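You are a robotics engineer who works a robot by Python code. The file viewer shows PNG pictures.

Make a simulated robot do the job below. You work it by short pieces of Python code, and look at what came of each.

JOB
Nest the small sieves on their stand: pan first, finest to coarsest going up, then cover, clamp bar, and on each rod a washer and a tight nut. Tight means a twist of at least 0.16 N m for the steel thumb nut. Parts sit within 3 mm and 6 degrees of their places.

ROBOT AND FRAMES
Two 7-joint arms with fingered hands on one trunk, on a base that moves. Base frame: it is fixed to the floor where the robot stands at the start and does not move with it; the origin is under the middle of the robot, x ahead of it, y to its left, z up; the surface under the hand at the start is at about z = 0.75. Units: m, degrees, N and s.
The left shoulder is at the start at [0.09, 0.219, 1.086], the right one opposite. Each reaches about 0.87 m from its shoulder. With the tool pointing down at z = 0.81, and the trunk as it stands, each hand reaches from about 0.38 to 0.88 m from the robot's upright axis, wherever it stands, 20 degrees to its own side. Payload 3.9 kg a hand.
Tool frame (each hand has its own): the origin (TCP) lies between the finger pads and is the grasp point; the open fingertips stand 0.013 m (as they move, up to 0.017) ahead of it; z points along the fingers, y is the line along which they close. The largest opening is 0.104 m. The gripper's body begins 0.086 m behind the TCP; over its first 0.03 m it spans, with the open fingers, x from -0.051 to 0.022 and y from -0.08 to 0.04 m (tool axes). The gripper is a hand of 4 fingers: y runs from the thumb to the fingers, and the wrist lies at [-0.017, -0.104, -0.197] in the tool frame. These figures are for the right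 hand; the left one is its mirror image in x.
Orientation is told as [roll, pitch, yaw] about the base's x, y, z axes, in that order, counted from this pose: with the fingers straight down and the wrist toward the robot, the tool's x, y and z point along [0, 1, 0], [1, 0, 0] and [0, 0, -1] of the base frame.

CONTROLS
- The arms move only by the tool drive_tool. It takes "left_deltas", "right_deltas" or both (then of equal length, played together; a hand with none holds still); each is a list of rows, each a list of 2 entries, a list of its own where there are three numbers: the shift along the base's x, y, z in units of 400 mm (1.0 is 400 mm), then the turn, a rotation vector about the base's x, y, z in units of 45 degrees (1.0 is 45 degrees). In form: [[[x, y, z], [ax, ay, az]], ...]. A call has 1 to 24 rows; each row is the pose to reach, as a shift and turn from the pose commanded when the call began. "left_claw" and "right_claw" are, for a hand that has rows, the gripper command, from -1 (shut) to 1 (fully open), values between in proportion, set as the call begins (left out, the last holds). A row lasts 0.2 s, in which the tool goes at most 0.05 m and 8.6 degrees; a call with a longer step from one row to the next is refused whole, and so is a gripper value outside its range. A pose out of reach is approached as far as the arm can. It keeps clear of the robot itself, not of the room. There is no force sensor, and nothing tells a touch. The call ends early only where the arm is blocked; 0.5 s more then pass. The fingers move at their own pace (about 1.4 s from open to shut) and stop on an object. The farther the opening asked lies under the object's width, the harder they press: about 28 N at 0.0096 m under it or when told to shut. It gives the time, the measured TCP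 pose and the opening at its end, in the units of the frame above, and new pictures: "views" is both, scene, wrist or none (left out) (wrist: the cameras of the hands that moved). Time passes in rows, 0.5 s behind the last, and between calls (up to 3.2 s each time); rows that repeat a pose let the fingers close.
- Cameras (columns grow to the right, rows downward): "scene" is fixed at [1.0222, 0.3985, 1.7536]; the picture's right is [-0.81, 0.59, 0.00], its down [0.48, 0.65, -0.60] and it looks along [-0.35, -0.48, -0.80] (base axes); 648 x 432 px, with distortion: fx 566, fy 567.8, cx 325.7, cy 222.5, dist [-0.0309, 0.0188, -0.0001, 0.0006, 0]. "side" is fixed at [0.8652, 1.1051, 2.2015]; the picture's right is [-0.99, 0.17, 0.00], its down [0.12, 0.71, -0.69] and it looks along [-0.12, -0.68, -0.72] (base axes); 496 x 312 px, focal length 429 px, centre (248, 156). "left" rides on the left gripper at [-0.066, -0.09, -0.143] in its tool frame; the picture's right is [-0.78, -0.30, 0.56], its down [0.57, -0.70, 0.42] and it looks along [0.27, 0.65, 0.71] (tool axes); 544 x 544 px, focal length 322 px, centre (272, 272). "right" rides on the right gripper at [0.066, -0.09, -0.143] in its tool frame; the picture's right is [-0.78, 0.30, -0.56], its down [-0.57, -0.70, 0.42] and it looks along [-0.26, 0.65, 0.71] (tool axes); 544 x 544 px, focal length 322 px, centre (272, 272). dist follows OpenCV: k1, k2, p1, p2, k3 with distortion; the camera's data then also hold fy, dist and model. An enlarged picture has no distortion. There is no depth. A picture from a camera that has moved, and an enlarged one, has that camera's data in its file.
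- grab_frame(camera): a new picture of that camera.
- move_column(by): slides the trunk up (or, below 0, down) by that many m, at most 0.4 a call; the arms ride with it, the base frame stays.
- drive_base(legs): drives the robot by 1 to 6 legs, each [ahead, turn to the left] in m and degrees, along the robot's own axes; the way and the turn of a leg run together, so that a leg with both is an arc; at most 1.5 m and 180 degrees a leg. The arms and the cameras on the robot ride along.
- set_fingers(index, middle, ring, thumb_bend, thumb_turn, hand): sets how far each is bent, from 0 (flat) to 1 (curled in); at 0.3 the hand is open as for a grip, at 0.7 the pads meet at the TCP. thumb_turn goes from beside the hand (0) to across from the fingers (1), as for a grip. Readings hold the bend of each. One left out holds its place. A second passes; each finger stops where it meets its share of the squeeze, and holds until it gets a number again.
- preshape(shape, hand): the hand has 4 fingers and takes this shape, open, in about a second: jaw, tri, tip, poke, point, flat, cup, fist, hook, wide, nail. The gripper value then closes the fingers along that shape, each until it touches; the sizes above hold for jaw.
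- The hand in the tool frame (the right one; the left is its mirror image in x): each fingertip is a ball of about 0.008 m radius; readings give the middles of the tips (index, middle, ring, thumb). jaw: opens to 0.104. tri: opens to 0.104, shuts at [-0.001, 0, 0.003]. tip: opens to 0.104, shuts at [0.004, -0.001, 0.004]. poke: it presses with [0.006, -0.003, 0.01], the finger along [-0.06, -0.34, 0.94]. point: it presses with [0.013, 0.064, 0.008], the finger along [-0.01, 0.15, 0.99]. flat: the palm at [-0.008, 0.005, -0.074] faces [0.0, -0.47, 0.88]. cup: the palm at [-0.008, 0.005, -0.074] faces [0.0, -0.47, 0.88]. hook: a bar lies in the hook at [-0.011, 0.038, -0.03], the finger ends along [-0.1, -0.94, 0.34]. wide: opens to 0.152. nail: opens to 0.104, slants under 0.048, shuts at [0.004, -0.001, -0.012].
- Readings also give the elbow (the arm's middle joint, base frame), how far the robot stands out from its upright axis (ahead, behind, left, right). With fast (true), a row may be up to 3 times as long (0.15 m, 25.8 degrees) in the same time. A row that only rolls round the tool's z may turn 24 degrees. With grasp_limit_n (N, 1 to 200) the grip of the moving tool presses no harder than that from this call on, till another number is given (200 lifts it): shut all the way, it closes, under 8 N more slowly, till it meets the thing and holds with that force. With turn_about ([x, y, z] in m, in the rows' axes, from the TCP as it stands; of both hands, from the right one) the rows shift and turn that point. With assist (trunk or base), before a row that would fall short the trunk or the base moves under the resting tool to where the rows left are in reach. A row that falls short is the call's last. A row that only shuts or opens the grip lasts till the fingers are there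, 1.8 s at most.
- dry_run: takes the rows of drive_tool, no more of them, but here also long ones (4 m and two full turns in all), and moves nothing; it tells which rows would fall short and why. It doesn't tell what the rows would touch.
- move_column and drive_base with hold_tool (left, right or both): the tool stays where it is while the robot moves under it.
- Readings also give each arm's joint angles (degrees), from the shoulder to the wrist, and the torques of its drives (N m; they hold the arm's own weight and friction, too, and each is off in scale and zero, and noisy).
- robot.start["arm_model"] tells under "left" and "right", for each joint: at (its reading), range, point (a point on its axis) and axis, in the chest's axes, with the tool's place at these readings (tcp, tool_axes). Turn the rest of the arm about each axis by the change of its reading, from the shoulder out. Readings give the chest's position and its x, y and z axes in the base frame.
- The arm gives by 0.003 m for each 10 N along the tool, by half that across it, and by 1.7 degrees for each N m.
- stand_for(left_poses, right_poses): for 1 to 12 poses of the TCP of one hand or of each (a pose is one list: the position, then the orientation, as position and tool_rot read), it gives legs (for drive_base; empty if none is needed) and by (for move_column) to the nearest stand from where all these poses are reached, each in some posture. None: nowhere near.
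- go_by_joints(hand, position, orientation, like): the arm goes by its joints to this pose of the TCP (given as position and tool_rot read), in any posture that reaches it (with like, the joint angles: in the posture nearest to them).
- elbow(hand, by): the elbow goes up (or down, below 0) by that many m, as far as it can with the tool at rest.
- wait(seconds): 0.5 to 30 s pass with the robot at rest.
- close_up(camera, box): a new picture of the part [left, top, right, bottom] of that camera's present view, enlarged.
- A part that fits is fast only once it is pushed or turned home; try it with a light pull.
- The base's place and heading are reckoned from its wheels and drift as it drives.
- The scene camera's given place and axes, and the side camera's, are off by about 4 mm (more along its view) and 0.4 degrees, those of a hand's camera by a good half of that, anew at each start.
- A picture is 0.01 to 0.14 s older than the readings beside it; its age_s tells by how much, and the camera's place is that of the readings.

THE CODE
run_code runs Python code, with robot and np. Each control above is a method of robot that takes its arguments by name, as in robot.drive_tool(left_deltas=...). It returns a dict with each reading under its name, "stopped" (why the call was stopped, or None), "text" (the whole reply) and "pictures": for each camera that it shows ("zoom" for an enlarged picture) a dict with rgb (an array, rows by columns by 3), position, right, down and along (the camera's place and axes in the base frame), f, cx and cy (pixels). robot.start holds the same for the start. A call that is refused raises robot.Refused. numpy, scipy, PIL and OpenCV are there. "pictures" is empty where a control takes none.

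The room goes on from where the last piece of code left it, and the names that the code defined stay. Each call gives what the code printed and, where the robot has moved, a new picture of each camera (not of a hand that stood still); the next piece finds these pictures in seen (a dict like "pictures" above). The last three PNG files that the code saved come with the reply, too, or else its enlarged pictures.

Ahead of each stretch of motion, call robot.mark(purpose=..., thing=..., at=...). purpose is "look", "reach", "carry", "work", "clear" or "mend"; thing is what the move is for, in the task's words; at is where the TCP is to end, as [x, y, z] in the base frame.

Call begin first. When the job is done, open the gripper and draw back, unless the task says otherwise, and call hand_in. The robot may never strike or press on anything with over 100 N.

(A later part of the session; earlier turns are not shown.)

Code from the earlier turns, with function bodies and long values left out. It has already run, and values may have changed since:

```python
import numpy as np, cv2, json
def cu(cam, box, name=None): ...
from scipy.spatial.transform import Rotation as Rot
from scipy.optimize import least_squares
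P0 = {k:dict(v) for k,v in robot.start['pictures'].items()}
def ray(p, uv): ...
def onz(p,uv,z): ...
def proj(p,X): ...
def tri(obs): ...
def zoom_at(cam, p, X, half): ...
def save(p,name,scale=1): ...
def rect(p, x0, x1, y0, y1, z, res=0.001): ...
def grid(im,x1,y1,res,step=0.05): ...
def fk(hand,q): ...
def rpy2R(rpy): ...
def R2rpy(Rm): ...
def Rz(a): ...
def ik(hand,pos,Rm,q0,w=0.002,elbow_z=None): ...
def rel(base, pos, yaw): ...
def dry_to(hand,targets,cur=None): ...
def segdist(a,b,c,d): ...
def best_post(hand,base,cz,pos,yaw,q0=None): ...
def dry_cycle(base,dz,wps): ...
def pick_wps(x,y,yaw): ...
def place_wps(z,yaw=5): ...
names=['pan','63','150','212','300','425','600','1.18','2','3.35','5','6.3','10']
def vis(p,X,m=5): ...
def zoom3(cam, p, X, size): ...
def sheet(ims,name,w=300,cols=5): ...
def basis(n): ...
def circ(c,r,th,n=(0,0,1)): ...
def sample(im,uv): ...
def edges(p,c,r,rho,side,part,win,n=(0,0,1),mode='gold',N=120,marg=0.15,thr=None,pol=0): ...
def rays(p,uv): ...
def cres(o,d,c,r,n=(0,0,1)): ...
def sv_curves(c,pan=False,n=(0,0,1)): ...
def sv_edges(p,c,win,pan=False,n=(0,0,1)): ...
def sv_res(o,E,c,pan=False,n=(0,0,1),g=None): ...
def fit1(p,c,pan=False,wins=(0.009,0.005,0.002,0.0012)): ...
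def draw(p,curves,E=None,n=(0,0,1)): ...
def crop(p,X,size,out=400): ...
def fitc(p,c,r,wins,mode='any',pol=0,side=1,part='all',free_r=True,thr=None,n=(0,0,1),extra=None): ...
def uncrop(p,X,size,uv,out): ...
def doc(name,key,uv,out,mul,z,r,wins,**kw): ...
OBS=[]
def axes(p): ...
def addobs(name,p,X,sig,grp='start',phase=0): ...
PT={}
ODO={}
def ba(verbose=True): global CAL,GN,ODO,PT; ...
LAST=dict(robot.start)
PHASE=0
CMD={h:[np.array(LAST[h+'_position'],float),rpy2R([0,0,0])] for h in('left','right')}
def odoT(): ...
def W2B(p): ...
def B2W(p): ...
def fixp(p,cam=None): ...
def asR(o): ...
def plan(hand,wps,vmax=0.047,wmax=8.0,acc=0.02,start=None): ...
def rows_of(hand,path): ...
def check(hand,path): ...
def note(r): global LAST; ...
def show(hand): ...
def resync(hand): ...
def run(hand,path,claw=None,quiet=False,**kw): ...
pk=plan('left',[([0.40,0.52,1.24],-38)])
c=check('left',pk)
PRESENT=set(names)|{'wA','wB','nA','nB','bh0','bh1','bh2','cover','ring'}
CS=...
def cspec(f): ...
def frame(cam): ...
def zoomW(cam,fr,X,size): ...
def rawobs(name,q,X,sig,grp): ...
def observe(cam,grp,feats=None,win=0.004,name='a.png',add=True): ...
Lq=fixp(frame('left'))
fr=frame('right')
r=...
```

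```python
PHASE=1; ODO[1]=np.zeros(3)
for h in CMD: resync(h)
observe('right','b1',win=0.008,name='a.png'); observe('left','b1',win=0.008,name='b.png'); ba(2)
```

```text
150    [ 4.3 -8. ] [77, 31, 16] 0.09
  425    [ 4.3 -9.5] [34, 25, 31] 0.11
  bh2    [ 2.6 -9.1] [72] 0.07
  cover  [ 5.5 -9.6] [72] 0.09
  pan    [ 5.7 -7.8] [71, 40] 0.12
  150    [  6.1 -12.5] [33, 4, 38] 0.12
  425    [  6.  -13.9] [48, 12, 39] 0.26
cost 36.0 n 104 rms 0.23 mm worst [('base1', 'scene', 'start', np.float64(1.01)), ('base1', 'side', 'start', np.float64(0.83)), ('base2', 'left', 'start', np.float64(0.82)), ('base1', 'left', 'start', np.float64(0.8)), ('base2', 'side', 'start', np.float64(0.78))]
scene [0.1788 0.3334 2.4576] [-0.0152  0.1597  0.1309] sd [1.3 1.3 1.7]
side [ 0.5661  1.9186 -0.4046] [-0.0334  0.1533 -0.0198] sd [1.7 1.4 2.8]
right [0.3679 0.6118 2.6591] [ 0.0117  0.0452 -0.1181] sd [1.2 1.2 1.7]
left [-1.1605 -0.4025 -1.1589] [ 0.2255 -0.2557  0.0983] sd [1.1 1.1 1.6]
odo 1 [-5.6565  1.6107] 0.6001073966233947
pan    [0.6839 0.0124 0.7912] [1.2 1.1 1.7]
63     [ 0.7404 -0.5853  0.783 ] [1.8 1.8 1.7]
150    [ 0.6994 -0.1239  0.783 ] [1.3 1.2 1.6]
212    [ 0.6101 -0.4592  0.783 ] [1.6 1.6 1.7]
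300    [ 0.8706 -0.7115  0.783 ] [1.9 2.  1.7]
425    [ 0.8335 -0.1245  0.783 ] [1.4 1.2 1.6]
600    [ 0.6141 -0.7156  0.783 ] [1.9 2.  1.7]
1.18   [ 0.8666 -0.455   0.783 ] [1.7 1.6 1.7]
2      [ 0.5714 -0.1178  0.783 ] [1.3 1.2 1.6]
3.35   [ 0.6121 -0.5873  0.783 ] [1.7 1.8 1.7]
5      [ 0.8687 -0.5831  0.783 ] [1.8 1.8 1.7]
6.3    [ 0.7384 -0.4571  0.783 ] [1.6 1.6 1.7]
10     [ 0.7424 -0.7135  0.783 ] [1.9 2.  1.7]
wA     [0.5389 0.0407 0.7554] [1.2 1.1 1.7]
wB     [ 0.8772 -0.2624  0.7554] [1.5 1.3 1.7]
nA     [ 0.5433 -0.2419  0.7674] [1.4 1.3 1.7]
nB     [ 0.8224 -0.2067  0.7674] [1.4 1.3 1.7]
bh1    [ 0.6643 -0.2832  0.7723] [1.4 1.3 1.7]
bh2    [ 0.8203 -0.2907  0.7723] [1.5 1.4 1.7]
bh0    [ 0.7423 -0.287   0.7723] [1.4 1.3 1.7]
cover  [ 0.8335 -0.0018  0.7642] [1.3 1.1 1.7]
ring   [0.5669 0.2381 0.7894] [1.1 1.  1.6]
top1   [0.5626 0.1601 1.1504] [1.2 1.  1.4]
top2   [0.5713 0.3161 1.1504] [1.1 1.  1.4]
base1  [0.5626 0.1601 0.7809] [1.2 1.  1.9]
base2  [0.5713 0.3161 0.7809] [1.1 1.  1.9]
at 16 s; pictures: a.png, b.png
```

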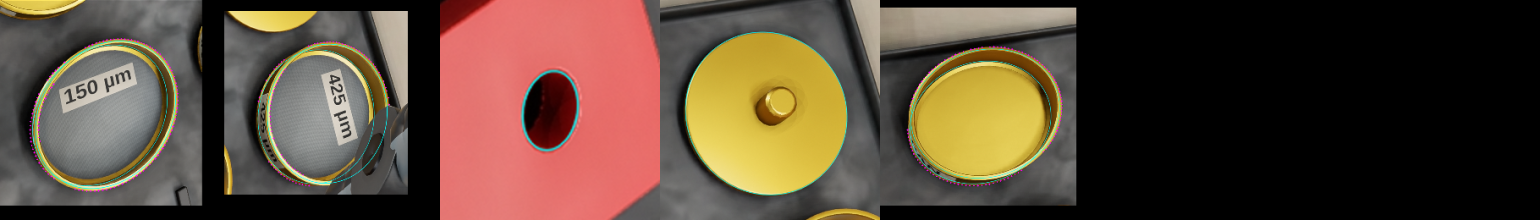

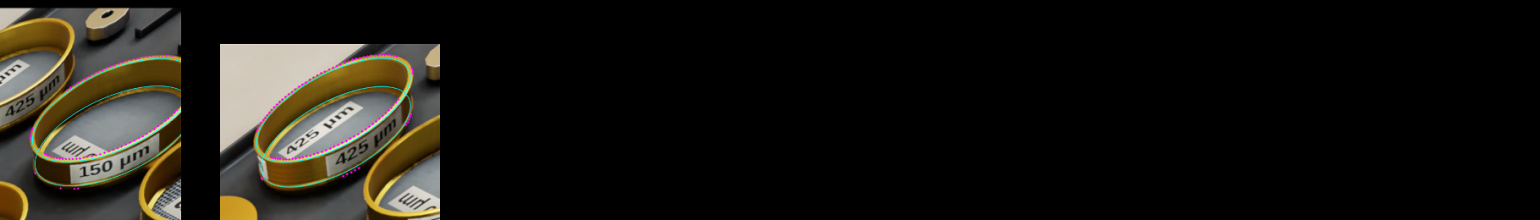

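```python
observe('left','b1',feats=['ring','pan','wA','cover'],win=0.003,name=None); ba()
def yawB(y): return y-np.degrees(ODO[PHASE][2])
def WP(p,yaw,*a): return (W2B(p),yawB(yaw) if np.isscalar(yaw) else [yaw[0],yaw[1],yawB(yaw[2])])+tuple(a)
def claw_for(op,mx=0.152): return 2*op/mx-1
def toolv(yaw,x,y): return Rz(yaw)@np.array([y,x,0.])
tgt=np.r_[PT['pan'][:2],0.825]+toolv(25,0.004,0)
path=plan('right',[WP(tgt+[0,0,0.06],25),WP(tgt,25)]); c=check('right',path); print(len(path),c)
robot.mark(purpose='reach',thing='pan',at=[float(v) for v in W2B(np.r_[tgt[:2],0.779])])
r=note(robot.preshape(shape='wide',hand='right')); print(r['right_fingertips'],r['right_opening'],r['right_bend'])
if c.startswith('every'):
    r=run('right',path,claw=claw_for(0.124)); print(r['right_fingertips'],r['right_bend'])
```

```text
ring   [-0.5 -1.7] [56, 72] 0.09
  wA     [ 0.  -2.2] [72, 72] 0.18
cost 37.3 n 106 rms 0.23 mm worst [('base1', 'scene', 'start', np.float64(1.01)), ('base2', 'left', 'start', np.float64(0.83)), ('base1', 'side', 'start', np.float64(0.83)), ('base1', 'left', 'start', np.float64(0.8)), ('base2', 'side', 'start', np.float64(0.78))]
scene [0.2111 0.4293 2.397 ] [-0.0136  0.16    0.1303] sd [1.3 1.3 1.7]
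side [ 0.5702  2.0189 -0.5385] [-0.0326  0.1536 -0.0204] sd [1.7 1.4 2.7]
right [0.3439 0.6078 2.5942] [ 0.0154  0.0282 -0.132 ] sd [1.2 1.2 1.7]
left [-1.179  -0.4143 -1.1948] [ 0.2301 -0.2667  0.116 ] sd [1.1 1.1 1.6]
odo 1 [-5.1613  2.6888] 0.5227439970076987
10 every row is in reach
[[0.0148, 0.0822, -0.0131], [-0.012, 0.081, -0.0112], [-0.0367, 0.0784, -0.013], [-0.0001, -0.0832, -0.0138]] 0.1491 [0.14, 0.18, 0.16, 0.0, 0.96]
t 19.1 right [0.6871 0.0065 0.8252] [-0.2, 0.1, 24.6] cmd [0.6875 0.0072 0.825 ] [ 0.   0.  24.5] open 0.122 
  q [14.9, 35.9, -35.6, 106.6, 5.5, -77.2, 62.0] elbow [0.4977, -0.3807, 0.9808] chest [0.1208, -0.2171, 1.2095] stopped None
[[0.0132, 0.0688, -0.0023], [-0.0113, 0.0689, -0.0024], [-0.0352, 0.0706, -0.0061], [0.0002, -0.0688, -0.0037]] [0.25, 0.24, 0.23, 0.0, 0.97]
at 19 s; pictures: scene, right, side, 216_zoom.png, 217_zoom.png, 218_zoom.png
```

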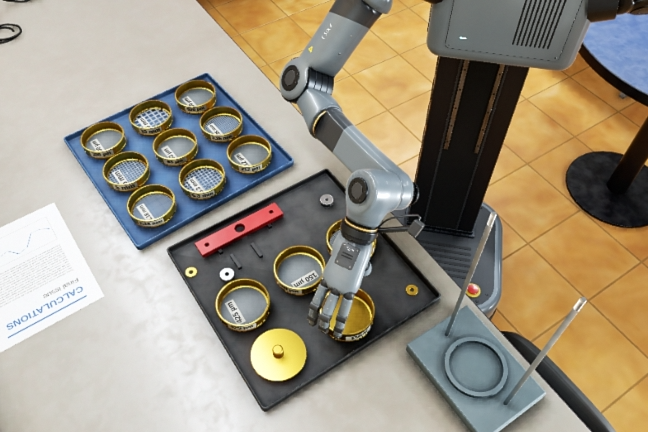

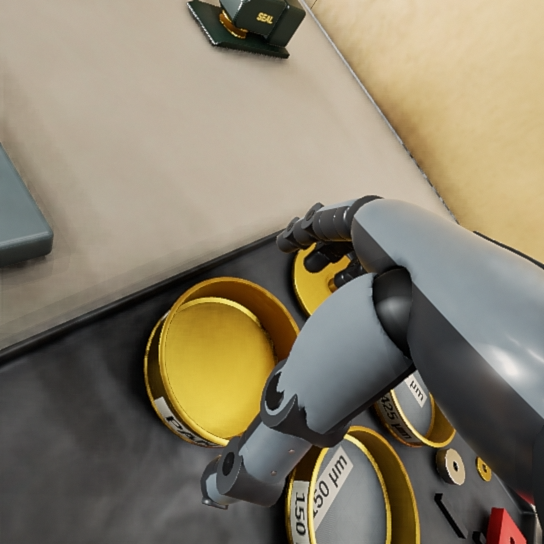

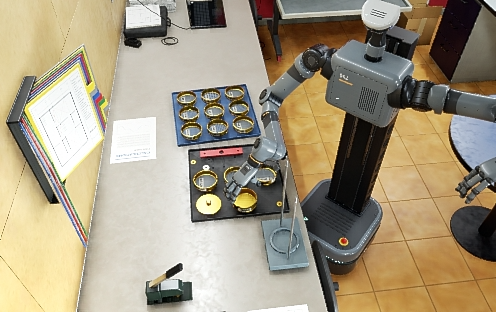

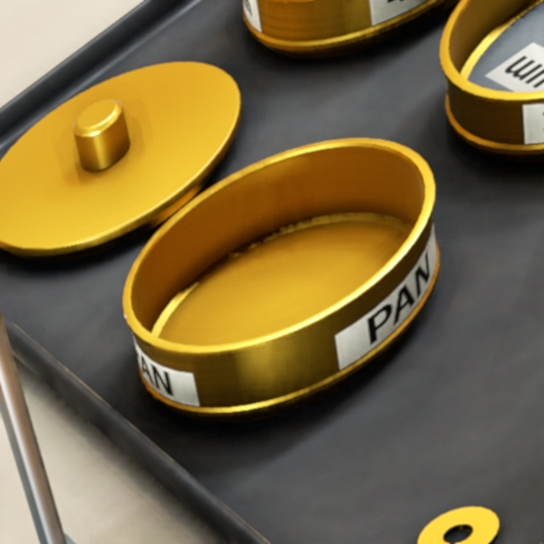

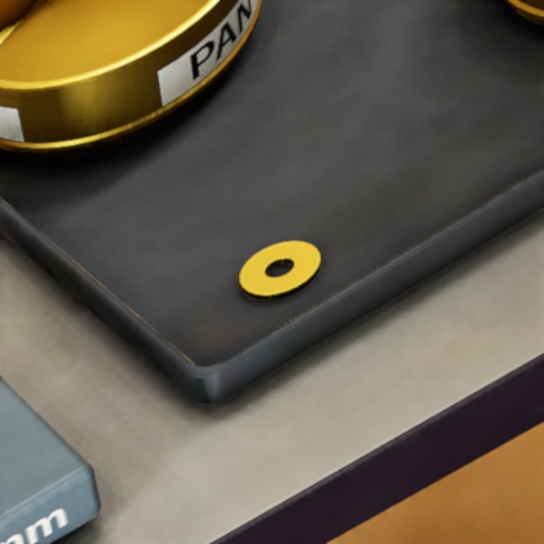

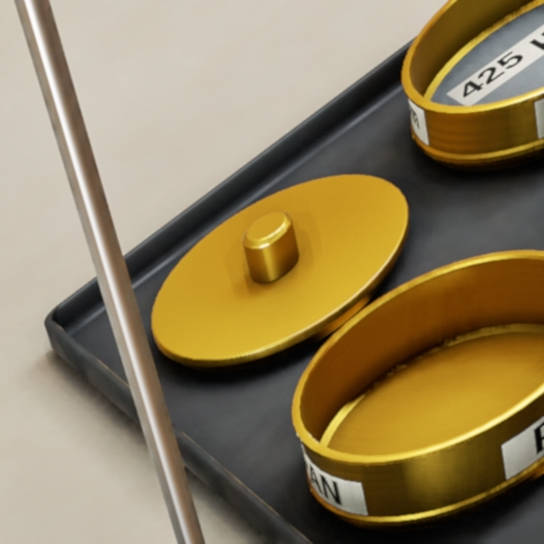

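```python
observe('right','panhover',win=0.003,name=None); ba()
CAMLOG=[]
def camlog():
    fr=frame('right'); Rc=CMD['right'][1]
    off=Rc.T@(fr['position']-CMD['right'][0]); rot=Rc.T@axes(fr)
    CAMLOG.append((off,rot,Rc.T@(np.array(LAST['right_position'])-CMD['right'][0])))
    A0=rpy2R([0,0,0]).T@axes(P0['right'])
    print('cam in commanded tool',off*1000,'rot',Rot.from_matrix(rot@A0.T).as_rotvec(degrees=True),'read-cmd',CAMLOG[-1][2]*1000)
    return fr
camlog()
FS={c:frame(c) for c in('scene','side','left')}
def looks(X,size,cams=('scene','side','left'),name='a.png',w=520,marks=None):
    ims=[]; out={}
    for c in cams:
        fr=FS[c] if c in('scene','side') else frame(c)
        if not vis(fixp(fr),X,0): continue
        q=zoomW(c,fr,X,size); out[c]=q; im=q['rgb'].copy()
        if marks is not None:
            for u in proj(q,marks): cv2.drawMarker(im,(int(round(u[0])),int(round(u[1]))),(255,0,255),cv2.MARKER_CROSS,7,1)
        ims.append(crop(dict(q,rgb=im),X,size*1.05,w))
    if name: sheet(ims,name,w,min(3,len(ims)) if len(ims)!=4 else 2)
    return out
def tipsW(hand='right'): return np.array([B2W(CMD[hand][0]+CMD[hand][1]@np.array(t)) for t in LAST[hand+'_fingertips']])
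o=looks(B2W(CMD['right'][0])+[0,0,0.01],0.11,marks=tipsW())
z=cu('right',[170,180,420,520],'b.png')
im=z['rgb'].copy(); z['cam']='right'
for u in proj(fixp(z),tipsW()): cv2.drawMarker(im,(int(u[0]),int(u[1])),(255,0,255),cv2.MARKER_CROSS,9,1)
save(im,'b.png',1.5)
```

```text
nB     [-1.2  0.4] [72, 72] 0.05
  pan    [-1.2  1.1] [40, 27] 0.07
cost 39.6 n 108 rms 0.23 mm worst [('base1', 'scene', 'start', np.float64(1.01)), ('base2', 'left', 'start', np.float64(0.83)), ('base1', 'side', 'start', np.float64(0.83)), ('base1', 'left', 'start', np.float64(0.8)), ('base2', 'side', 'start', np.float64(0.79))]
scene [0.2499 0.7316 2.7163] [-0.0151  0.1484  0.1116] sd [1.3 1.3 1.6]
side [0.7066 2.1748 0.1651] [-0.035   0.1391 -0.0365] sd [1.7 1.4 2.6]
right [0.5129 0.3174 3.0783] [ 0.0361 -0.0071 -0.141 ] sd [1.1 1.2 1.6]
left [-1.2618 -0.4349 -0.8085] [ 0.2168 -0.2724  0.1052] sd [1.1 1.  1.6]
odo 1 [-4.595   1.8991] 0.5338527564812848
cam in commanded tool [  67.9931  -91.5638 -144.6   ] rot [ 0.0595 -0.2528 -0.0894] read-cmd [-0.4283 -0.6414 -0.2   ]
at 19 s; pictures: a.png, b.png
```

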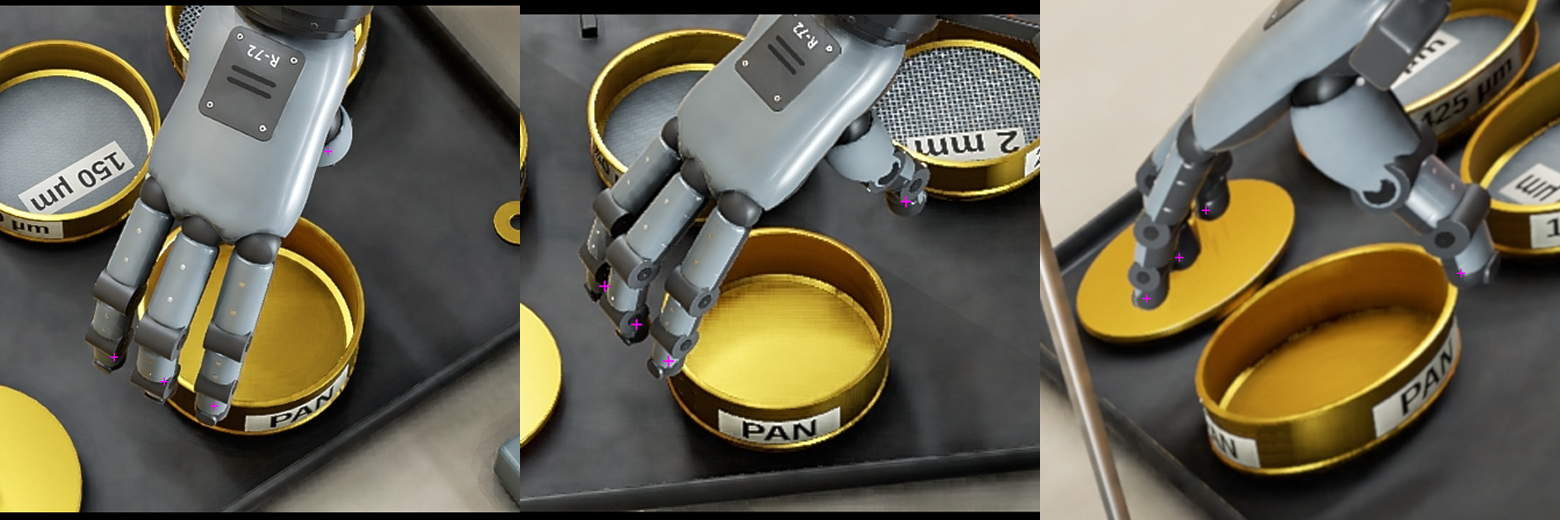

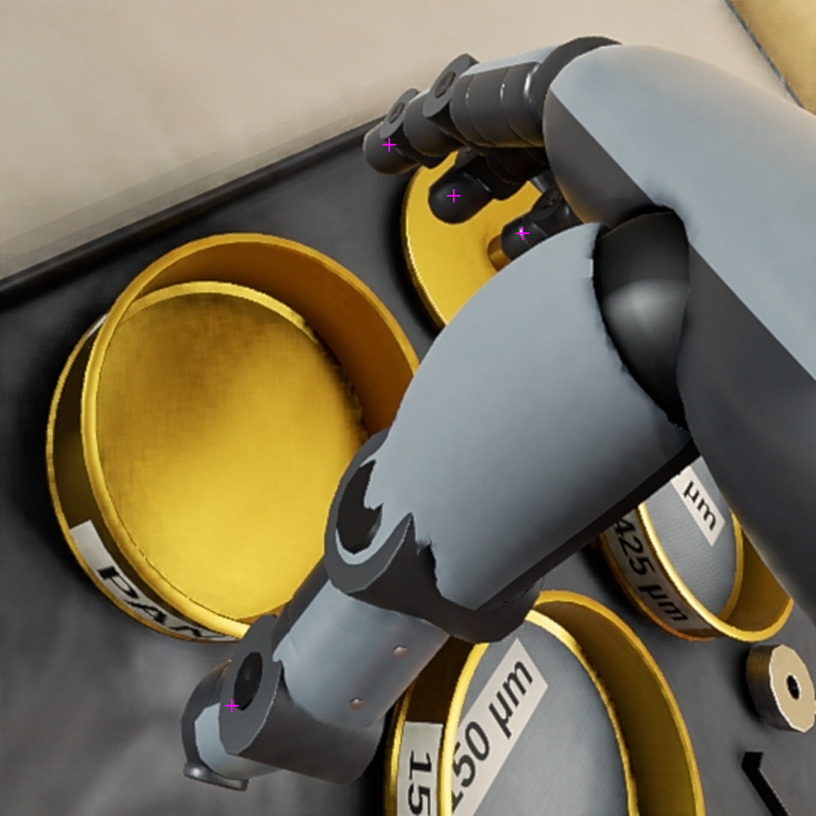

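```python
def hold_row(hand,claw,n=1,**kw):
    return run(hand,[(CMD[hand][0].copy(),CMD[hand][1].copy())]*n,claw=claw,**kw)
def fit_sv(views,c,n=(0,0,1),pan=False,wins=(0.005,0.003,0.0015,0.001),tilt=True,wts=None,fixz=False,only_top=False):
    c=np.array(c,float); n=np.array(n,float)/n[2]; wts=wts or {'scene':1,'side':0.6,'left':0.4,'right':1.2}
    for w in wins:
        EE={k:[e for e in sv_edges(q,c,w,pan,n) if not(only_top and e[0]=='bot')] for k,q in views.items()}
        ER={k:[(a,b,rays(views[k],e)) for a,b,e in EE[k]] for k in views}
        z0=c[2]
        def f(x):
            nn=(x[3]*20,x[4]*20,1)
            return np.concatenate([sv_res(views[k]['position'],ER[k],x[:3],pan,nn)*1000*wts[k] for k in views]+[x[3:]*(200 if tilt else 1e6),[(x[2]-z0)*(1e6 if fixz else 1)]])
        s=least_squares(f,np.r_[c,n[:2]/20],loss='soft_l1',f_scale=0.25,x_scale=0.001)
        c=s.x[:3].copy(); n=np.array([s.x[3]*20,s.x[4]*20,1])
    info={k:(sum(len(e[2]) for e in EE[k]),round(float(np.median(np.abs(sv_res(views[k]['position'],ER[k],c,pan,n))))*1000,2) if sum(len(e[2]) for e in EE[k]) else None) for k in views}
    return c,n/np.linalg.norm(n),EE,info
def tcpW(): return B2W(CMD['right'][0])
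def toolW(): return odoT()[0]@CMD['right'][1]
def views_at(X,size,cams):
    out={}
    for c in cams:
        fr=FS[c] if c in('scene','side') else frame(c)
        if vis(fixp(fr),X,0): out[c]=zoomW(c,fr,np.array(X),size)
    return out
def meas_held(pan=False,cams=('right','scene','side'),guess=None,name='a.png',wins=(0.005,0.003,0.0015,0.001)):
    g=guess if guess is not None else HELD
    c0=tcpW()+toolW()@g[0]; n0=toolW()@g[1]
    V=views_at(c0-[0,0,0.012],0.07,cams)
    c,n,EE,info=fit_sv(V,c0,n0,pan,wins)
    ct=toolW().T@(c-tcpW()); nt=toolW().T@n
    print('held: world',c,'tilt',np.round(np.degrees(n[:2]),2),'tool mm',np.round(ct*1000,1),info)
    if name: sheet([crop(dict(V[k],rgb=draw(V[k],sv_curves(c,pan,n),EE[k],n)),c-[0,0,0.012],0.08,420) for k in V],name,420,len(V))
    return ct,nt,c,n,V
g=np.r_[PT['pan'][:2],0.781]+toolv(25,0.004,0)
run('right',plan('right',[WP(g,25,0,0.02)]))
r=hold_row('right',-1,grasp_limit_n=14); print(r['right_fingertips'],r['right_bend'])
robot.mark(purpose='carry',thing='pan',at=[float(v) for v in W2B([0.567,0.238,0.81])])
r=run('right',plan('right',[WP(g+[0,0,0.06],25,0,0.03)])); print(r['right_fingertips'])
PRESENT.discard('pan')
HELD=(np.array([-0.004,0,-(PT['pan'][2]-0.781)]),np.array([0,0,-1.]))
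ct,nt,c,n,V=meas_held(True,cams=('right','scene','side','left')); camlog();
```

```text
t 20.4 right [0.6871 0.0065 0.7815] [-0.1, 0.1, 24.6] cmd [0.6872 0.008  0.781 ] [ 0.   0.  24.5] open 0.122 
  q [14.0, 34.4, -38.5, 100.2, 2.5, -70.8, 64.4] elbow [0.4897, -0.3818, 0.9739] chest [0.1212, -0.2168, 1.2116] stopped None
t 21.9 right [0.6861 0.0078 0.7824] [-0.1, 0.1, 24.6] cmd [0.6872 0.008  0.781 ] [ 0.   0.  24.5] open 0.1037 
  q [13.9, 34.5, -38.4, 100.4, 2.5, -70.9, 64.4] elbow [0.489, -0.3804, 0.9756] chest [0.1212, -0.2168, 1.2116] stopped None
[[0.0113, 0.0576, 0.0021], [-0.0104, 0.055, 0.0043], [-0.0334, 0.052, 0.0002], [0.0003, -0.0646, -0.0007]] [0.3, 0.34, 0.36, 0.4, 0.97]
t 23.1 right [0.6864 0.0067 0.8412] [-0.1, 0.1, 24.6] cmd [0.6872 0.008  0.841 ] [ 0.   0.  24.5] open 0.0932 
  q [15.4, 36.0, -34.6, 108.3, 6.4, -79.4, 61.3] elbow [0.4978, -0.379, 0.9833] chest [0.1214, -0.2168, 1.2115] stopped None
[[0.0123, 0.0554, 0.0042], [-0.0104, 0.055, 0.0043], [-0.0339, 0.05, 0.0006], [-0.0002, -0.0611, 0.0012]]
held: world [0.6835 0.0079 0.8448] tilt [0.34 4.12] tool mm [-8.  -2.6 -3.8] {'right': (34, 0.17), 'scene': (37, 0.24), 'side': (59, 0.17), 'left': (49, 0.32)}
cam in commanded tool [  66.0023  -92.4048 -144.4   ] rot [ 0.0773 -0.2009 -0.1933] read-cmd [-0.8291 -1.303  -0.2   ]
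at 23 s; pictures: scene, right, side, a.png
```

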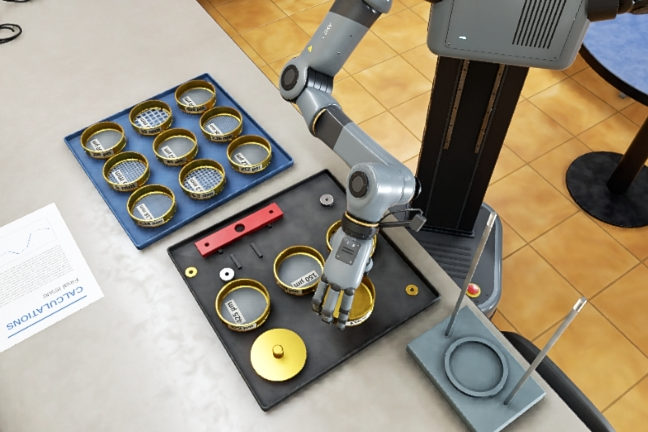

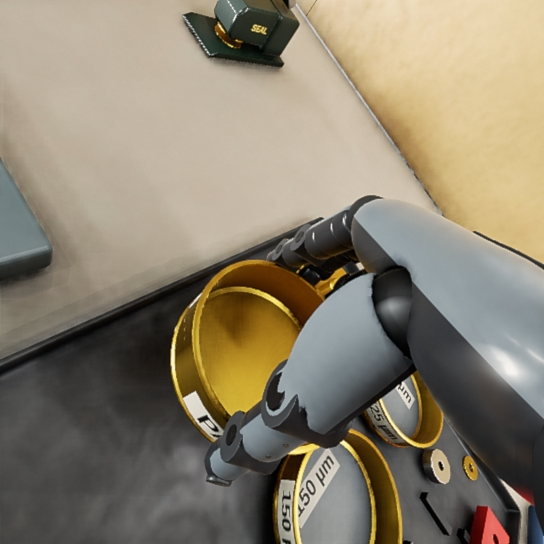

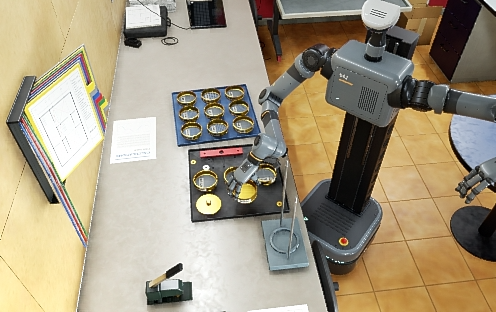

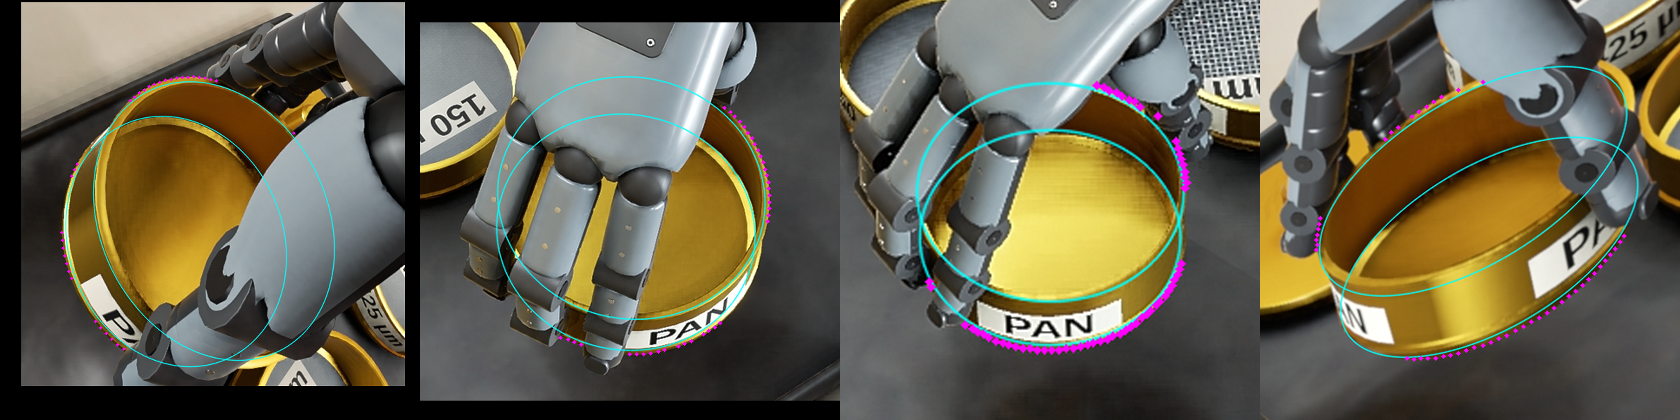

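```python
HELD=(ct,nt)
SPH=[(0.013,0.069,0,0.009),(-0.035,0.071,-0.003,0.009),(0.014,0.070,-0.025,0.011),(-0.038,0.070,-0.028,0.011),(0.013,0.055,-0.055,0.012),(-0.039,0.055,-0.058,0.012),(0.012,0.03,-0.085,0.013),(-0.038,0.03,-0.085,0.013),
     (-0.013,0.005,-0.105,0.038),(-0.014,-0.025,-0.13,0.038),(-0.017,-0.065,-0.155,0.042),(-0.017,-0.104,-0.197,0.05),(0.066,-0.09,-0.143,0.03),(0,-0.07,-0.01,0.012),(0.003,-0.04,-0.07,0.022)]
SPH=np.array(SPH)
def rodclear(path,held=True,rods=('top1','top2')):
    out=[]; p0,R_=CMD['right']; full=[(p0,R_)]+list(path); best=(9,None)
    for k in range(len(full)-1):
        for t in (0.25,0.5,0.75,1):
            p=full[k][0]*(1-t)+full[k+1][0]*t; Rm=Rot.from_rotvec(Rot.from_matrix(full[k+1][1]@full[k][1].T).as_rotvec()*t).as_matrix()@full[k][1]
            sp=SPH if not held else np.vstack([SPH,np.r_[HELD[0],0.0523]])
            X=np.array([B2W(p+Rm@s[:3]) for s in sp])
            for rd in rods:
                T=PT[rd]; dh=np.hypot(X[:,0]-T[0],X[:,1]-T[1]); dz=np.maximum(0,X[:,2]-T[2])
                d=np.hypot(dh,dz)-sp[:,3]-0.004
                if held: d[-1]=max(dh[-1]-0.0563,dz[-1]-0.035)
                j=d.argmin()
                if d[j]<best[0]: best=(round(float(d[j]),4),rd,k,int(j))
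    return best
def Rcorr(nt):
    a=np.cross(nt,[0,0,-1.]); s=np.linalg.norm(a)
    return Rot.from_rotvec(a/max(s,1e-9)*np.arcsin(s)).as_matrix()
def OP(c,yaw,*a,held=None):
    """waypoint that puts the held thing level with its centre at world c"""
    ct,nt=held or HELD
    Rw=rpy2R([0,0,yaw])@Rcorr(nt)
    return (W2B(np.array(c)-Rw@ct),odoT()[0].T@Rw)+tuple(a)
CC=PT['ring'][:2].copy()
def inway(z,zh,yaw=1,first=True):
    w=[OP([0.60,0.03,z],28,0.06)] if first else []
    return w+[OP([0.445,0.095,z],22,0.06),OP([0.452,0.236,z],8,0.05,0.04),OP([CC[0],CC[1],z],yaw,0.012,0.035),OP([CC[0],CC[1],zh],yaw,0,0.015)]
path=plan('right',inway(0.858,0.836)); print(len(path),rodclear(path),check('right',path),R2rpy(path[-1][1]))
```

```text
14 (0.0211, 'top1', 8, 3) every row is in reach [ 3.594  -2.0498  0.4018]
at 23 s; pictures: scene, side
```

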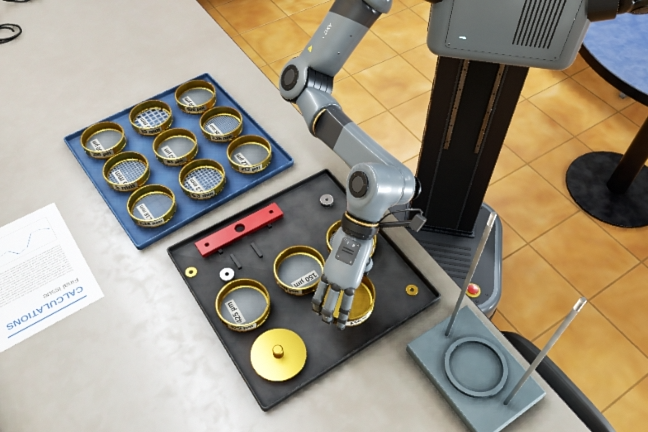

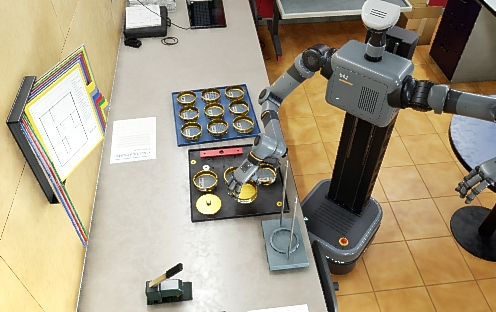

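```python
def lagged(path,tau=0.2):
    p,Rm=CMD['right']; out=[]
    for k,(pp,RR) in enumerate(list(path)+[path[-1]]*4):
        a=0.2/(tau+0.2); p=p+(pp-p)*a; Rm=Rot.from_rotvec(Rot.from_matrix(RR@Rm.T).as_rotvec()*a).as_matrix()@Rm; out.append((p,Rm))
    return out
def safe(path,held=True,need=0.012,**kw):
    a,b,c=rodclear(path,held,**kw),rodclear(lagged(path),held,**kw),check('right',path)
    print(len(path),'rows; clear',a,b,c)
    if min(a[0],b[0])<need or not c.startswith('every'): raise RuntimeError('path not safe')
    return path
def inway(z,zh,yaw=1,first=True):
    w=[OP([0.58,0.02,z],28,0.06)] if first else []
    return w+[OP([0.44,0.085,z],22,0.06),OP([0.445,0.236,z],8,0.05,0.038),OP([CC[0],CC[1],z],yaw,0.012,0.035),OP([CC[0],CC[1],zh],yaw,0,0.015)]
def armclear():
    e=B2W(LAST['right_elbow']); w=tcpW()+toolW()@np.array([-0.017,-0.104,-0.197])
    return [round(segdist(e,w,np.r_[PT[t][:2],0.78],PT[t]),3) for t in('top1','top2')]
w=inway(0.858,0.836)
run('right',safe(plan('right',w[:3])),grasp_limit_n=20); print(armclear(),LAST['right_fingertips'])
```

```text
11 rows; clear (0.0278, 'top1', 8, 3) (0.021, 'top1', 9, 3) every row is in reach
t 25.9 right [0.4526 0.2373 0.8568] [3.3, -2.3, 7.7] cmd [0.4534 0.2384 0.8548] [ 3.6 -2.   7.4] open 0.0925 
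  q [44.7, -4.8, -61.5, 72.2, -2.1, -100.5, 102.5] elbow [0.423, -0.1414, 1.0062] chest [0.1208, -0.216, 1.2113] stopped None
[np.float64(0.207), np.float64(0.258)] [[0.0119, 0.0546, 0.0044], [-0.0104, 0.0556, 0.0042], [-0.0334, 0.0515, 0.0011], [-0.0006, -0.0577, 0.0012]]
at 26 s; pictures: scene, right, side
```

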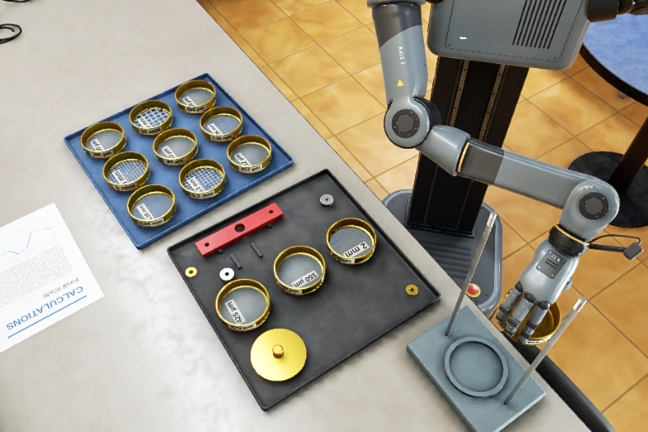

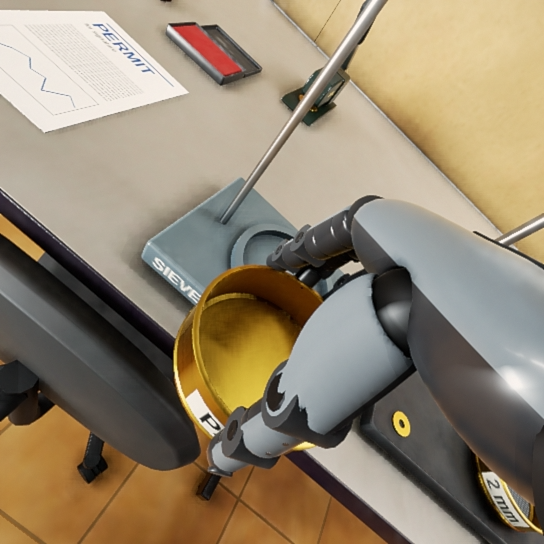

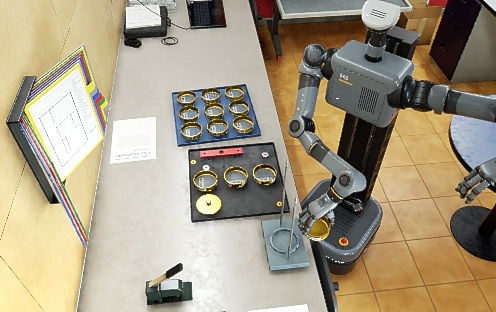

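```python
ct,nt,c,n,V=meas_held(True,cams=('right','scene','side','left'),wins=(0.008,0.005,0.003,0.0015,0.001)); camlog()
o=looks(np.array([0.45,0.28,0.81]),0.12,name='b.png')
```

```text
held: world [0.4478 0.2357 0.8564] tilt [2.86 2.44] tool mm [-8.8  0.  -2.2] {'right': (44, 0.1), 'scene': (21, 0.14), 'side': (55, 0.31), 'left': (50, 0.34)}
cam in commanded tool [  66.9034  -91.6565 -144.4563] rot [-0.1899 -0.1467 -0.18  ] read-cmd [-0.9025 -0.9016 -2.087 ]
at 26 s; pictures: a.png, b.png
```

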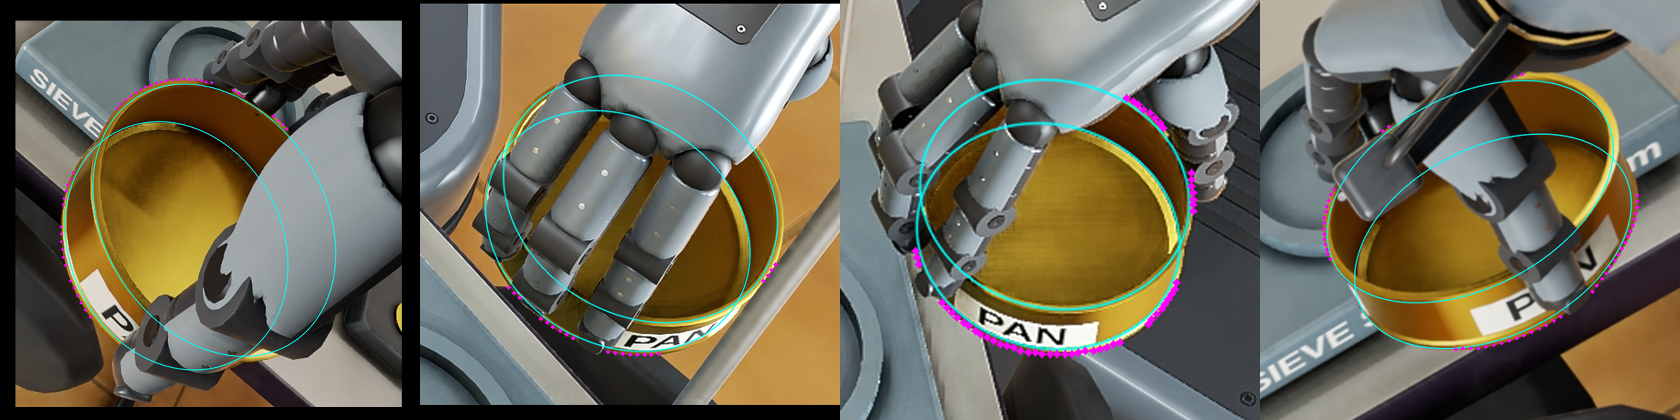

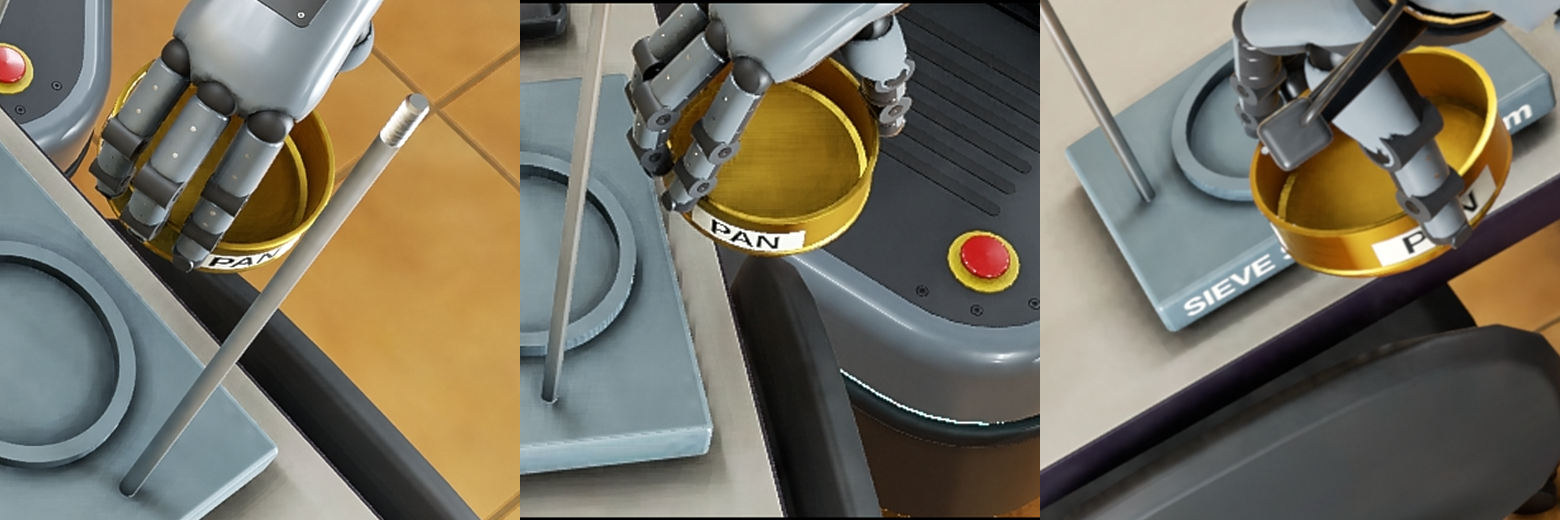

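```python
HELD=(ct,nt); T=tipsW()
o=looks(T[0],0.035,cams=('scene','side','right'),name='a.png',marks=T)
o=looks(T[3],0.035,cams=('left','side','right'),name='b.png',marks=T)
print(LAST['clock'],LAST['right_joint torques'],LAST['right_bend'])
```

```text
25.9 [13.38, -5.04, 5.33, 6.62, -1.91, 0.04, -0.05] [0.33, 0.33, 0.37, 0.38, 0.98]
at 26 s; pictures: a.png, b.png
```

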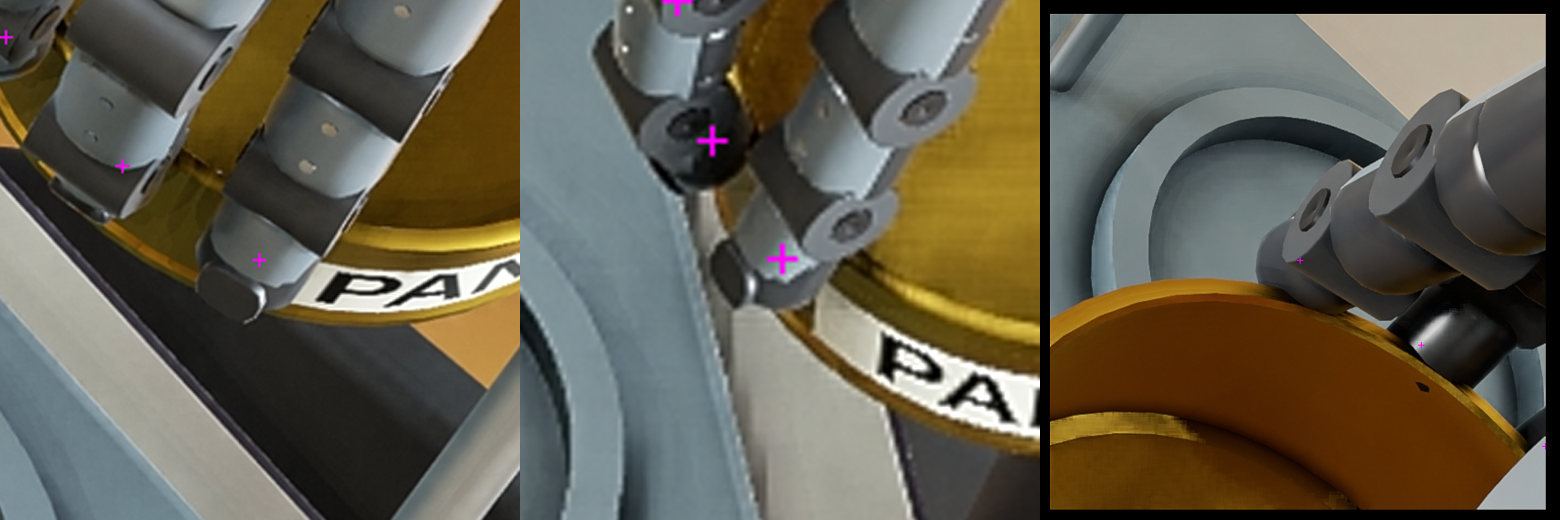

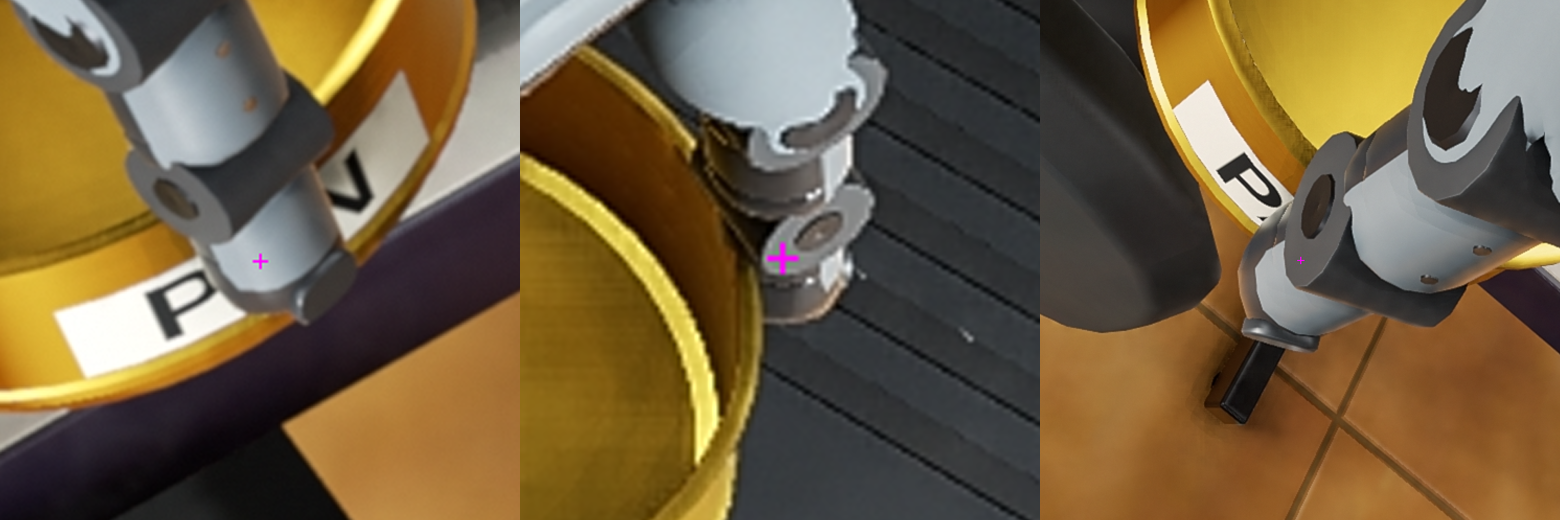

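```python
path=safe(plan('right',[OP([CC[0],CC[1],0.852],-1,0.012,0.035),OP([CC[0],CC[1],0.835],-1,0,0.015)]),need=0.011)
run('right',path); print(armclear(),LAST['right_fingertips'])
ct,nt,c,n,V=meas_held(True,cams=('right','scene','side','left')); camlog()
print('off',(c[:2]-CC)*1000)
```

```text
6 rows; clear (0.0216, 'top1', 4, 15) (0.0216, 'top1', 7, 15) every row is in reach
t 27.6 right [0.5736 0.2392 0.8346] [5.3, -5.2, -1.6] cmd [0.5743 0.2399 0.8337] [ 5.6 -5.2 -1.8] open 0.0928 
  q [50.1, 0.6, -59.2, 59.5, 1.4, -90.9, 107.0] elbow [0.4592, -0.1385, 1.0316] chest [0.1207, -0.2162, 1.2107] stopped None
[np.float64(0.116), np.float64(0.162)] [[0.0119, 0.0546, 0.0044], [-0.0106, 0.0569, 0.0039], [-0.0334, 0.0515, 0.0011], [-0.0006, -0.0577, 0.0012]]
held: world [0.5681 0.2387 0.8348] tilt [-0.56 -0.1 ] tool mm [-8.3  0.9 -1.8] {'right': (34, 0.62), 'scene': (47, 0.13), 'side': (60, 0.22), 'left': (60, 0.44)}
cam in commanded tool [  66.7435  -90.2057 -144.5928] rot [-0.0939 -0.3082 -0.0748] read-cmd [-0.6624 -0.6215 -1.0406]
off [0.9322 0.575 ]
at 28 s; pictures: scene, right, side, a.png
```

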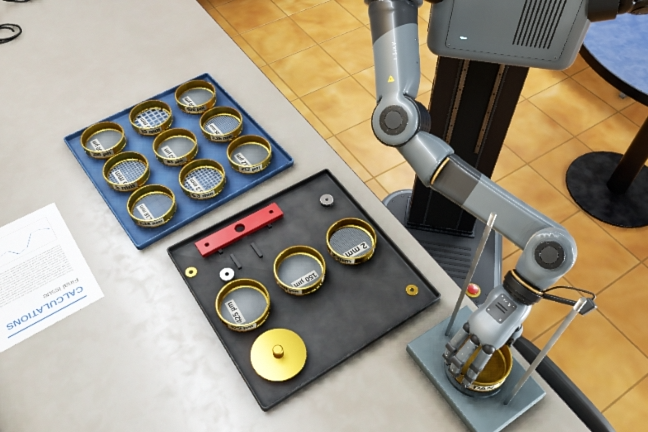

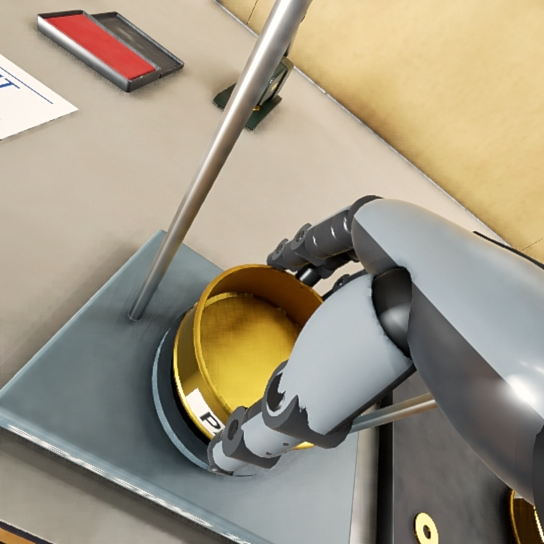

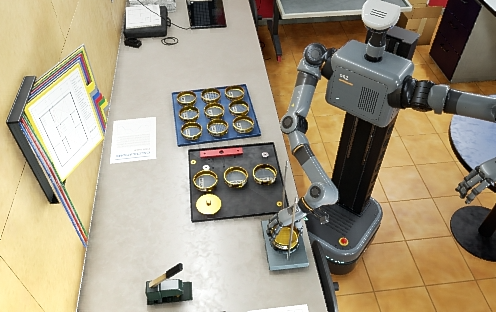

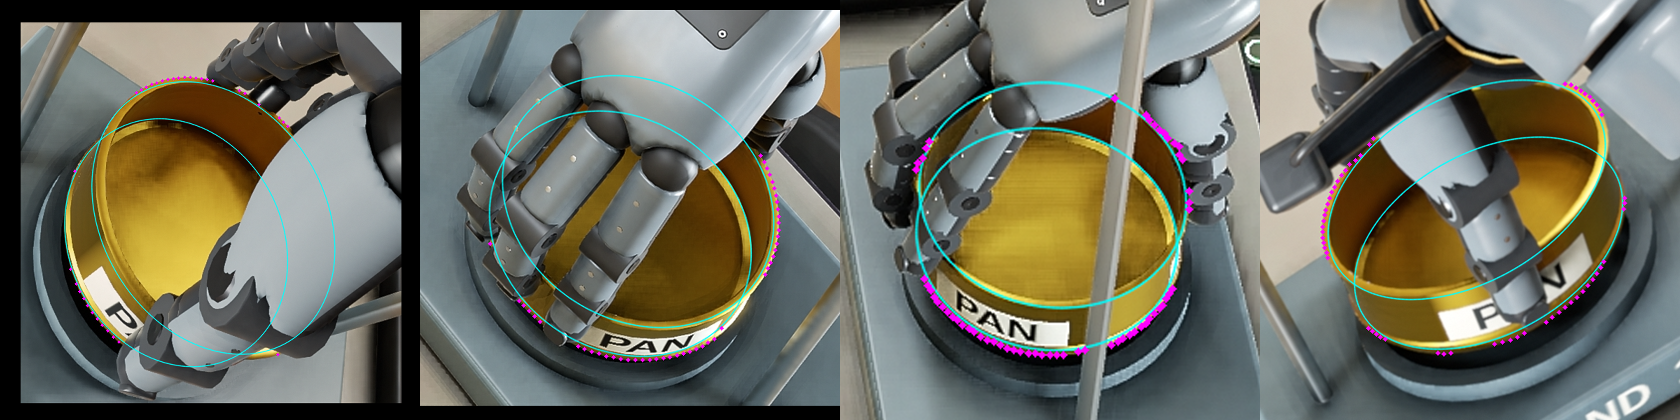

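```python
def fit_sv(views,c,n=(0,0,1),pan=False,wins=(0.005,0.003,0.0015,0.001),tilt=True,wts=None,fixz=False,only_top=False):
    c=np.array(c,float); n=np.array(n,float)/n[2]; wts=wts or {'scene':1,'side':0.7,'left':0.5,'right':1.2}
    hs=[k for k in views if k in('left','right')] if len(views)>1 else []; off={k:np.zeros(3) for k in views}
    for w in wins:
        EE={k:[e for e in sv_edges(q,c+off[k],w,pan,n) if not(only_top and e[0]=='bot')] for k,q in views.items()}
        ER={k:[(a,b,rays(views[k],e)) for a,b,e in EE[k]] for k in views}
        z0=c[2]
        def f(x):
            nn=(x[3]*20,x[4]*20,1); of=lambda k:x[5+3*hs.index(k):8+3*hs.index(k)] if k in hs else 0
            return np.concatenate([sv_res(views[k]['position'],ER[k],x[:3]+of(k),pan,nn)*1000*wts[k] for k in views]+[x[3:5]*(100 if tilt else 1e6),[(x[2]-z0)*(1e6 if fixz else 1)],x[5:]*300])
        s=least_squares(f,np.concatenate([c,n[:2]/20]+[off[k] for k in hs]),loss='soft_l1',f_scale=0.25,x_scale=0.001)
        c=s.x[:3].copy(); n=np.array([s.x[3]*20,s.x[4]*20,1])
        for i,k in enumerate(hs): off[k]=s.x[5+3*i:8+3*i].copy()
    info={k:(sum(len(e[2]) for e in EE[k]),round(float(np.median(np.abs(sv_res(views[k]['position'],ER[k],c+off[k],pan,n))))*1000,2) if sum(len(e[2]) for e in EE[k]) else None)+((np.round(off[k]*1000,1).tolist(),) if k in hs else ()) for k in views}
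    global OFFS; OFFS=off
    return c,n/np.linalg.norm(n),EE,info
def meas_held(pan=False,cams=('right','scene','side','left'),guess=None,name='a.png',wins=(0.005,0.003,0.0015,0.001)):
    g=guess if guess is not None else HELD
    c0=tcpW()+toolW()@g[0]; n0=toolW()@g[1]
    V=views_at(c0-[0,0,0.012],0.07,cams)
    c,n,EE,info=fit_sv(V,c0,n0,pan,wins)
    ct=toolW().T@(c-tcpW()); nt=toolW().T@n
    print('held: world',c,'tilt',np.round(np.degrees(n[:2]),2),'tool mm',np.round(ct*1000,1),'tool tilt',np.round(np.degrees(nt[:2]),1),'\n    ',info)
    if name: sheet([crop(dict(V[k],rgb=draw(V[k],sv_curves(c+OFFS[k],pan,n),EE[k],n)),c-[0,0,0.012],0.08,400) for k in V],name,400,len(V))
    return ct,nt,c,n,V
ct,nt,c,n,V=meas_held(True,guess=(ct,nt)); print('off at skirt',((c-0.036*n)[:2]-CC)*1000)
c2,n2,_,i2=fit_sv({k:V[k] for k in('scene','side')},c,n,True); print(c2,np.degrees(n2[:2]),i2,((c2-0.036*n2)[:2]-CC)*1000)
```

```text
held: world [0.5679 0.2384 0.834 ] tilt [ 0.02 -2.04] tool mm [-8.7  0.6 -1.1] tool tilt [3.6 5.3] 
     {'right': (53, 0.08, [0.7, -1.5, 1.0]), 'scene': (45, 0.06), 'side': (68, 0.2), 'left': (60, 0.33, [0.2, 0.5, 0.2])}
off at skirt [0.7191 1.4907]
[0.5679 0.2383 0.8338] [ 0.5563 -2.194 ] {'scene': (45, 0.07), 'side': (68, 0.19)} [0.3975 1.511 ]
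at 28 s; pictures: a.png
```

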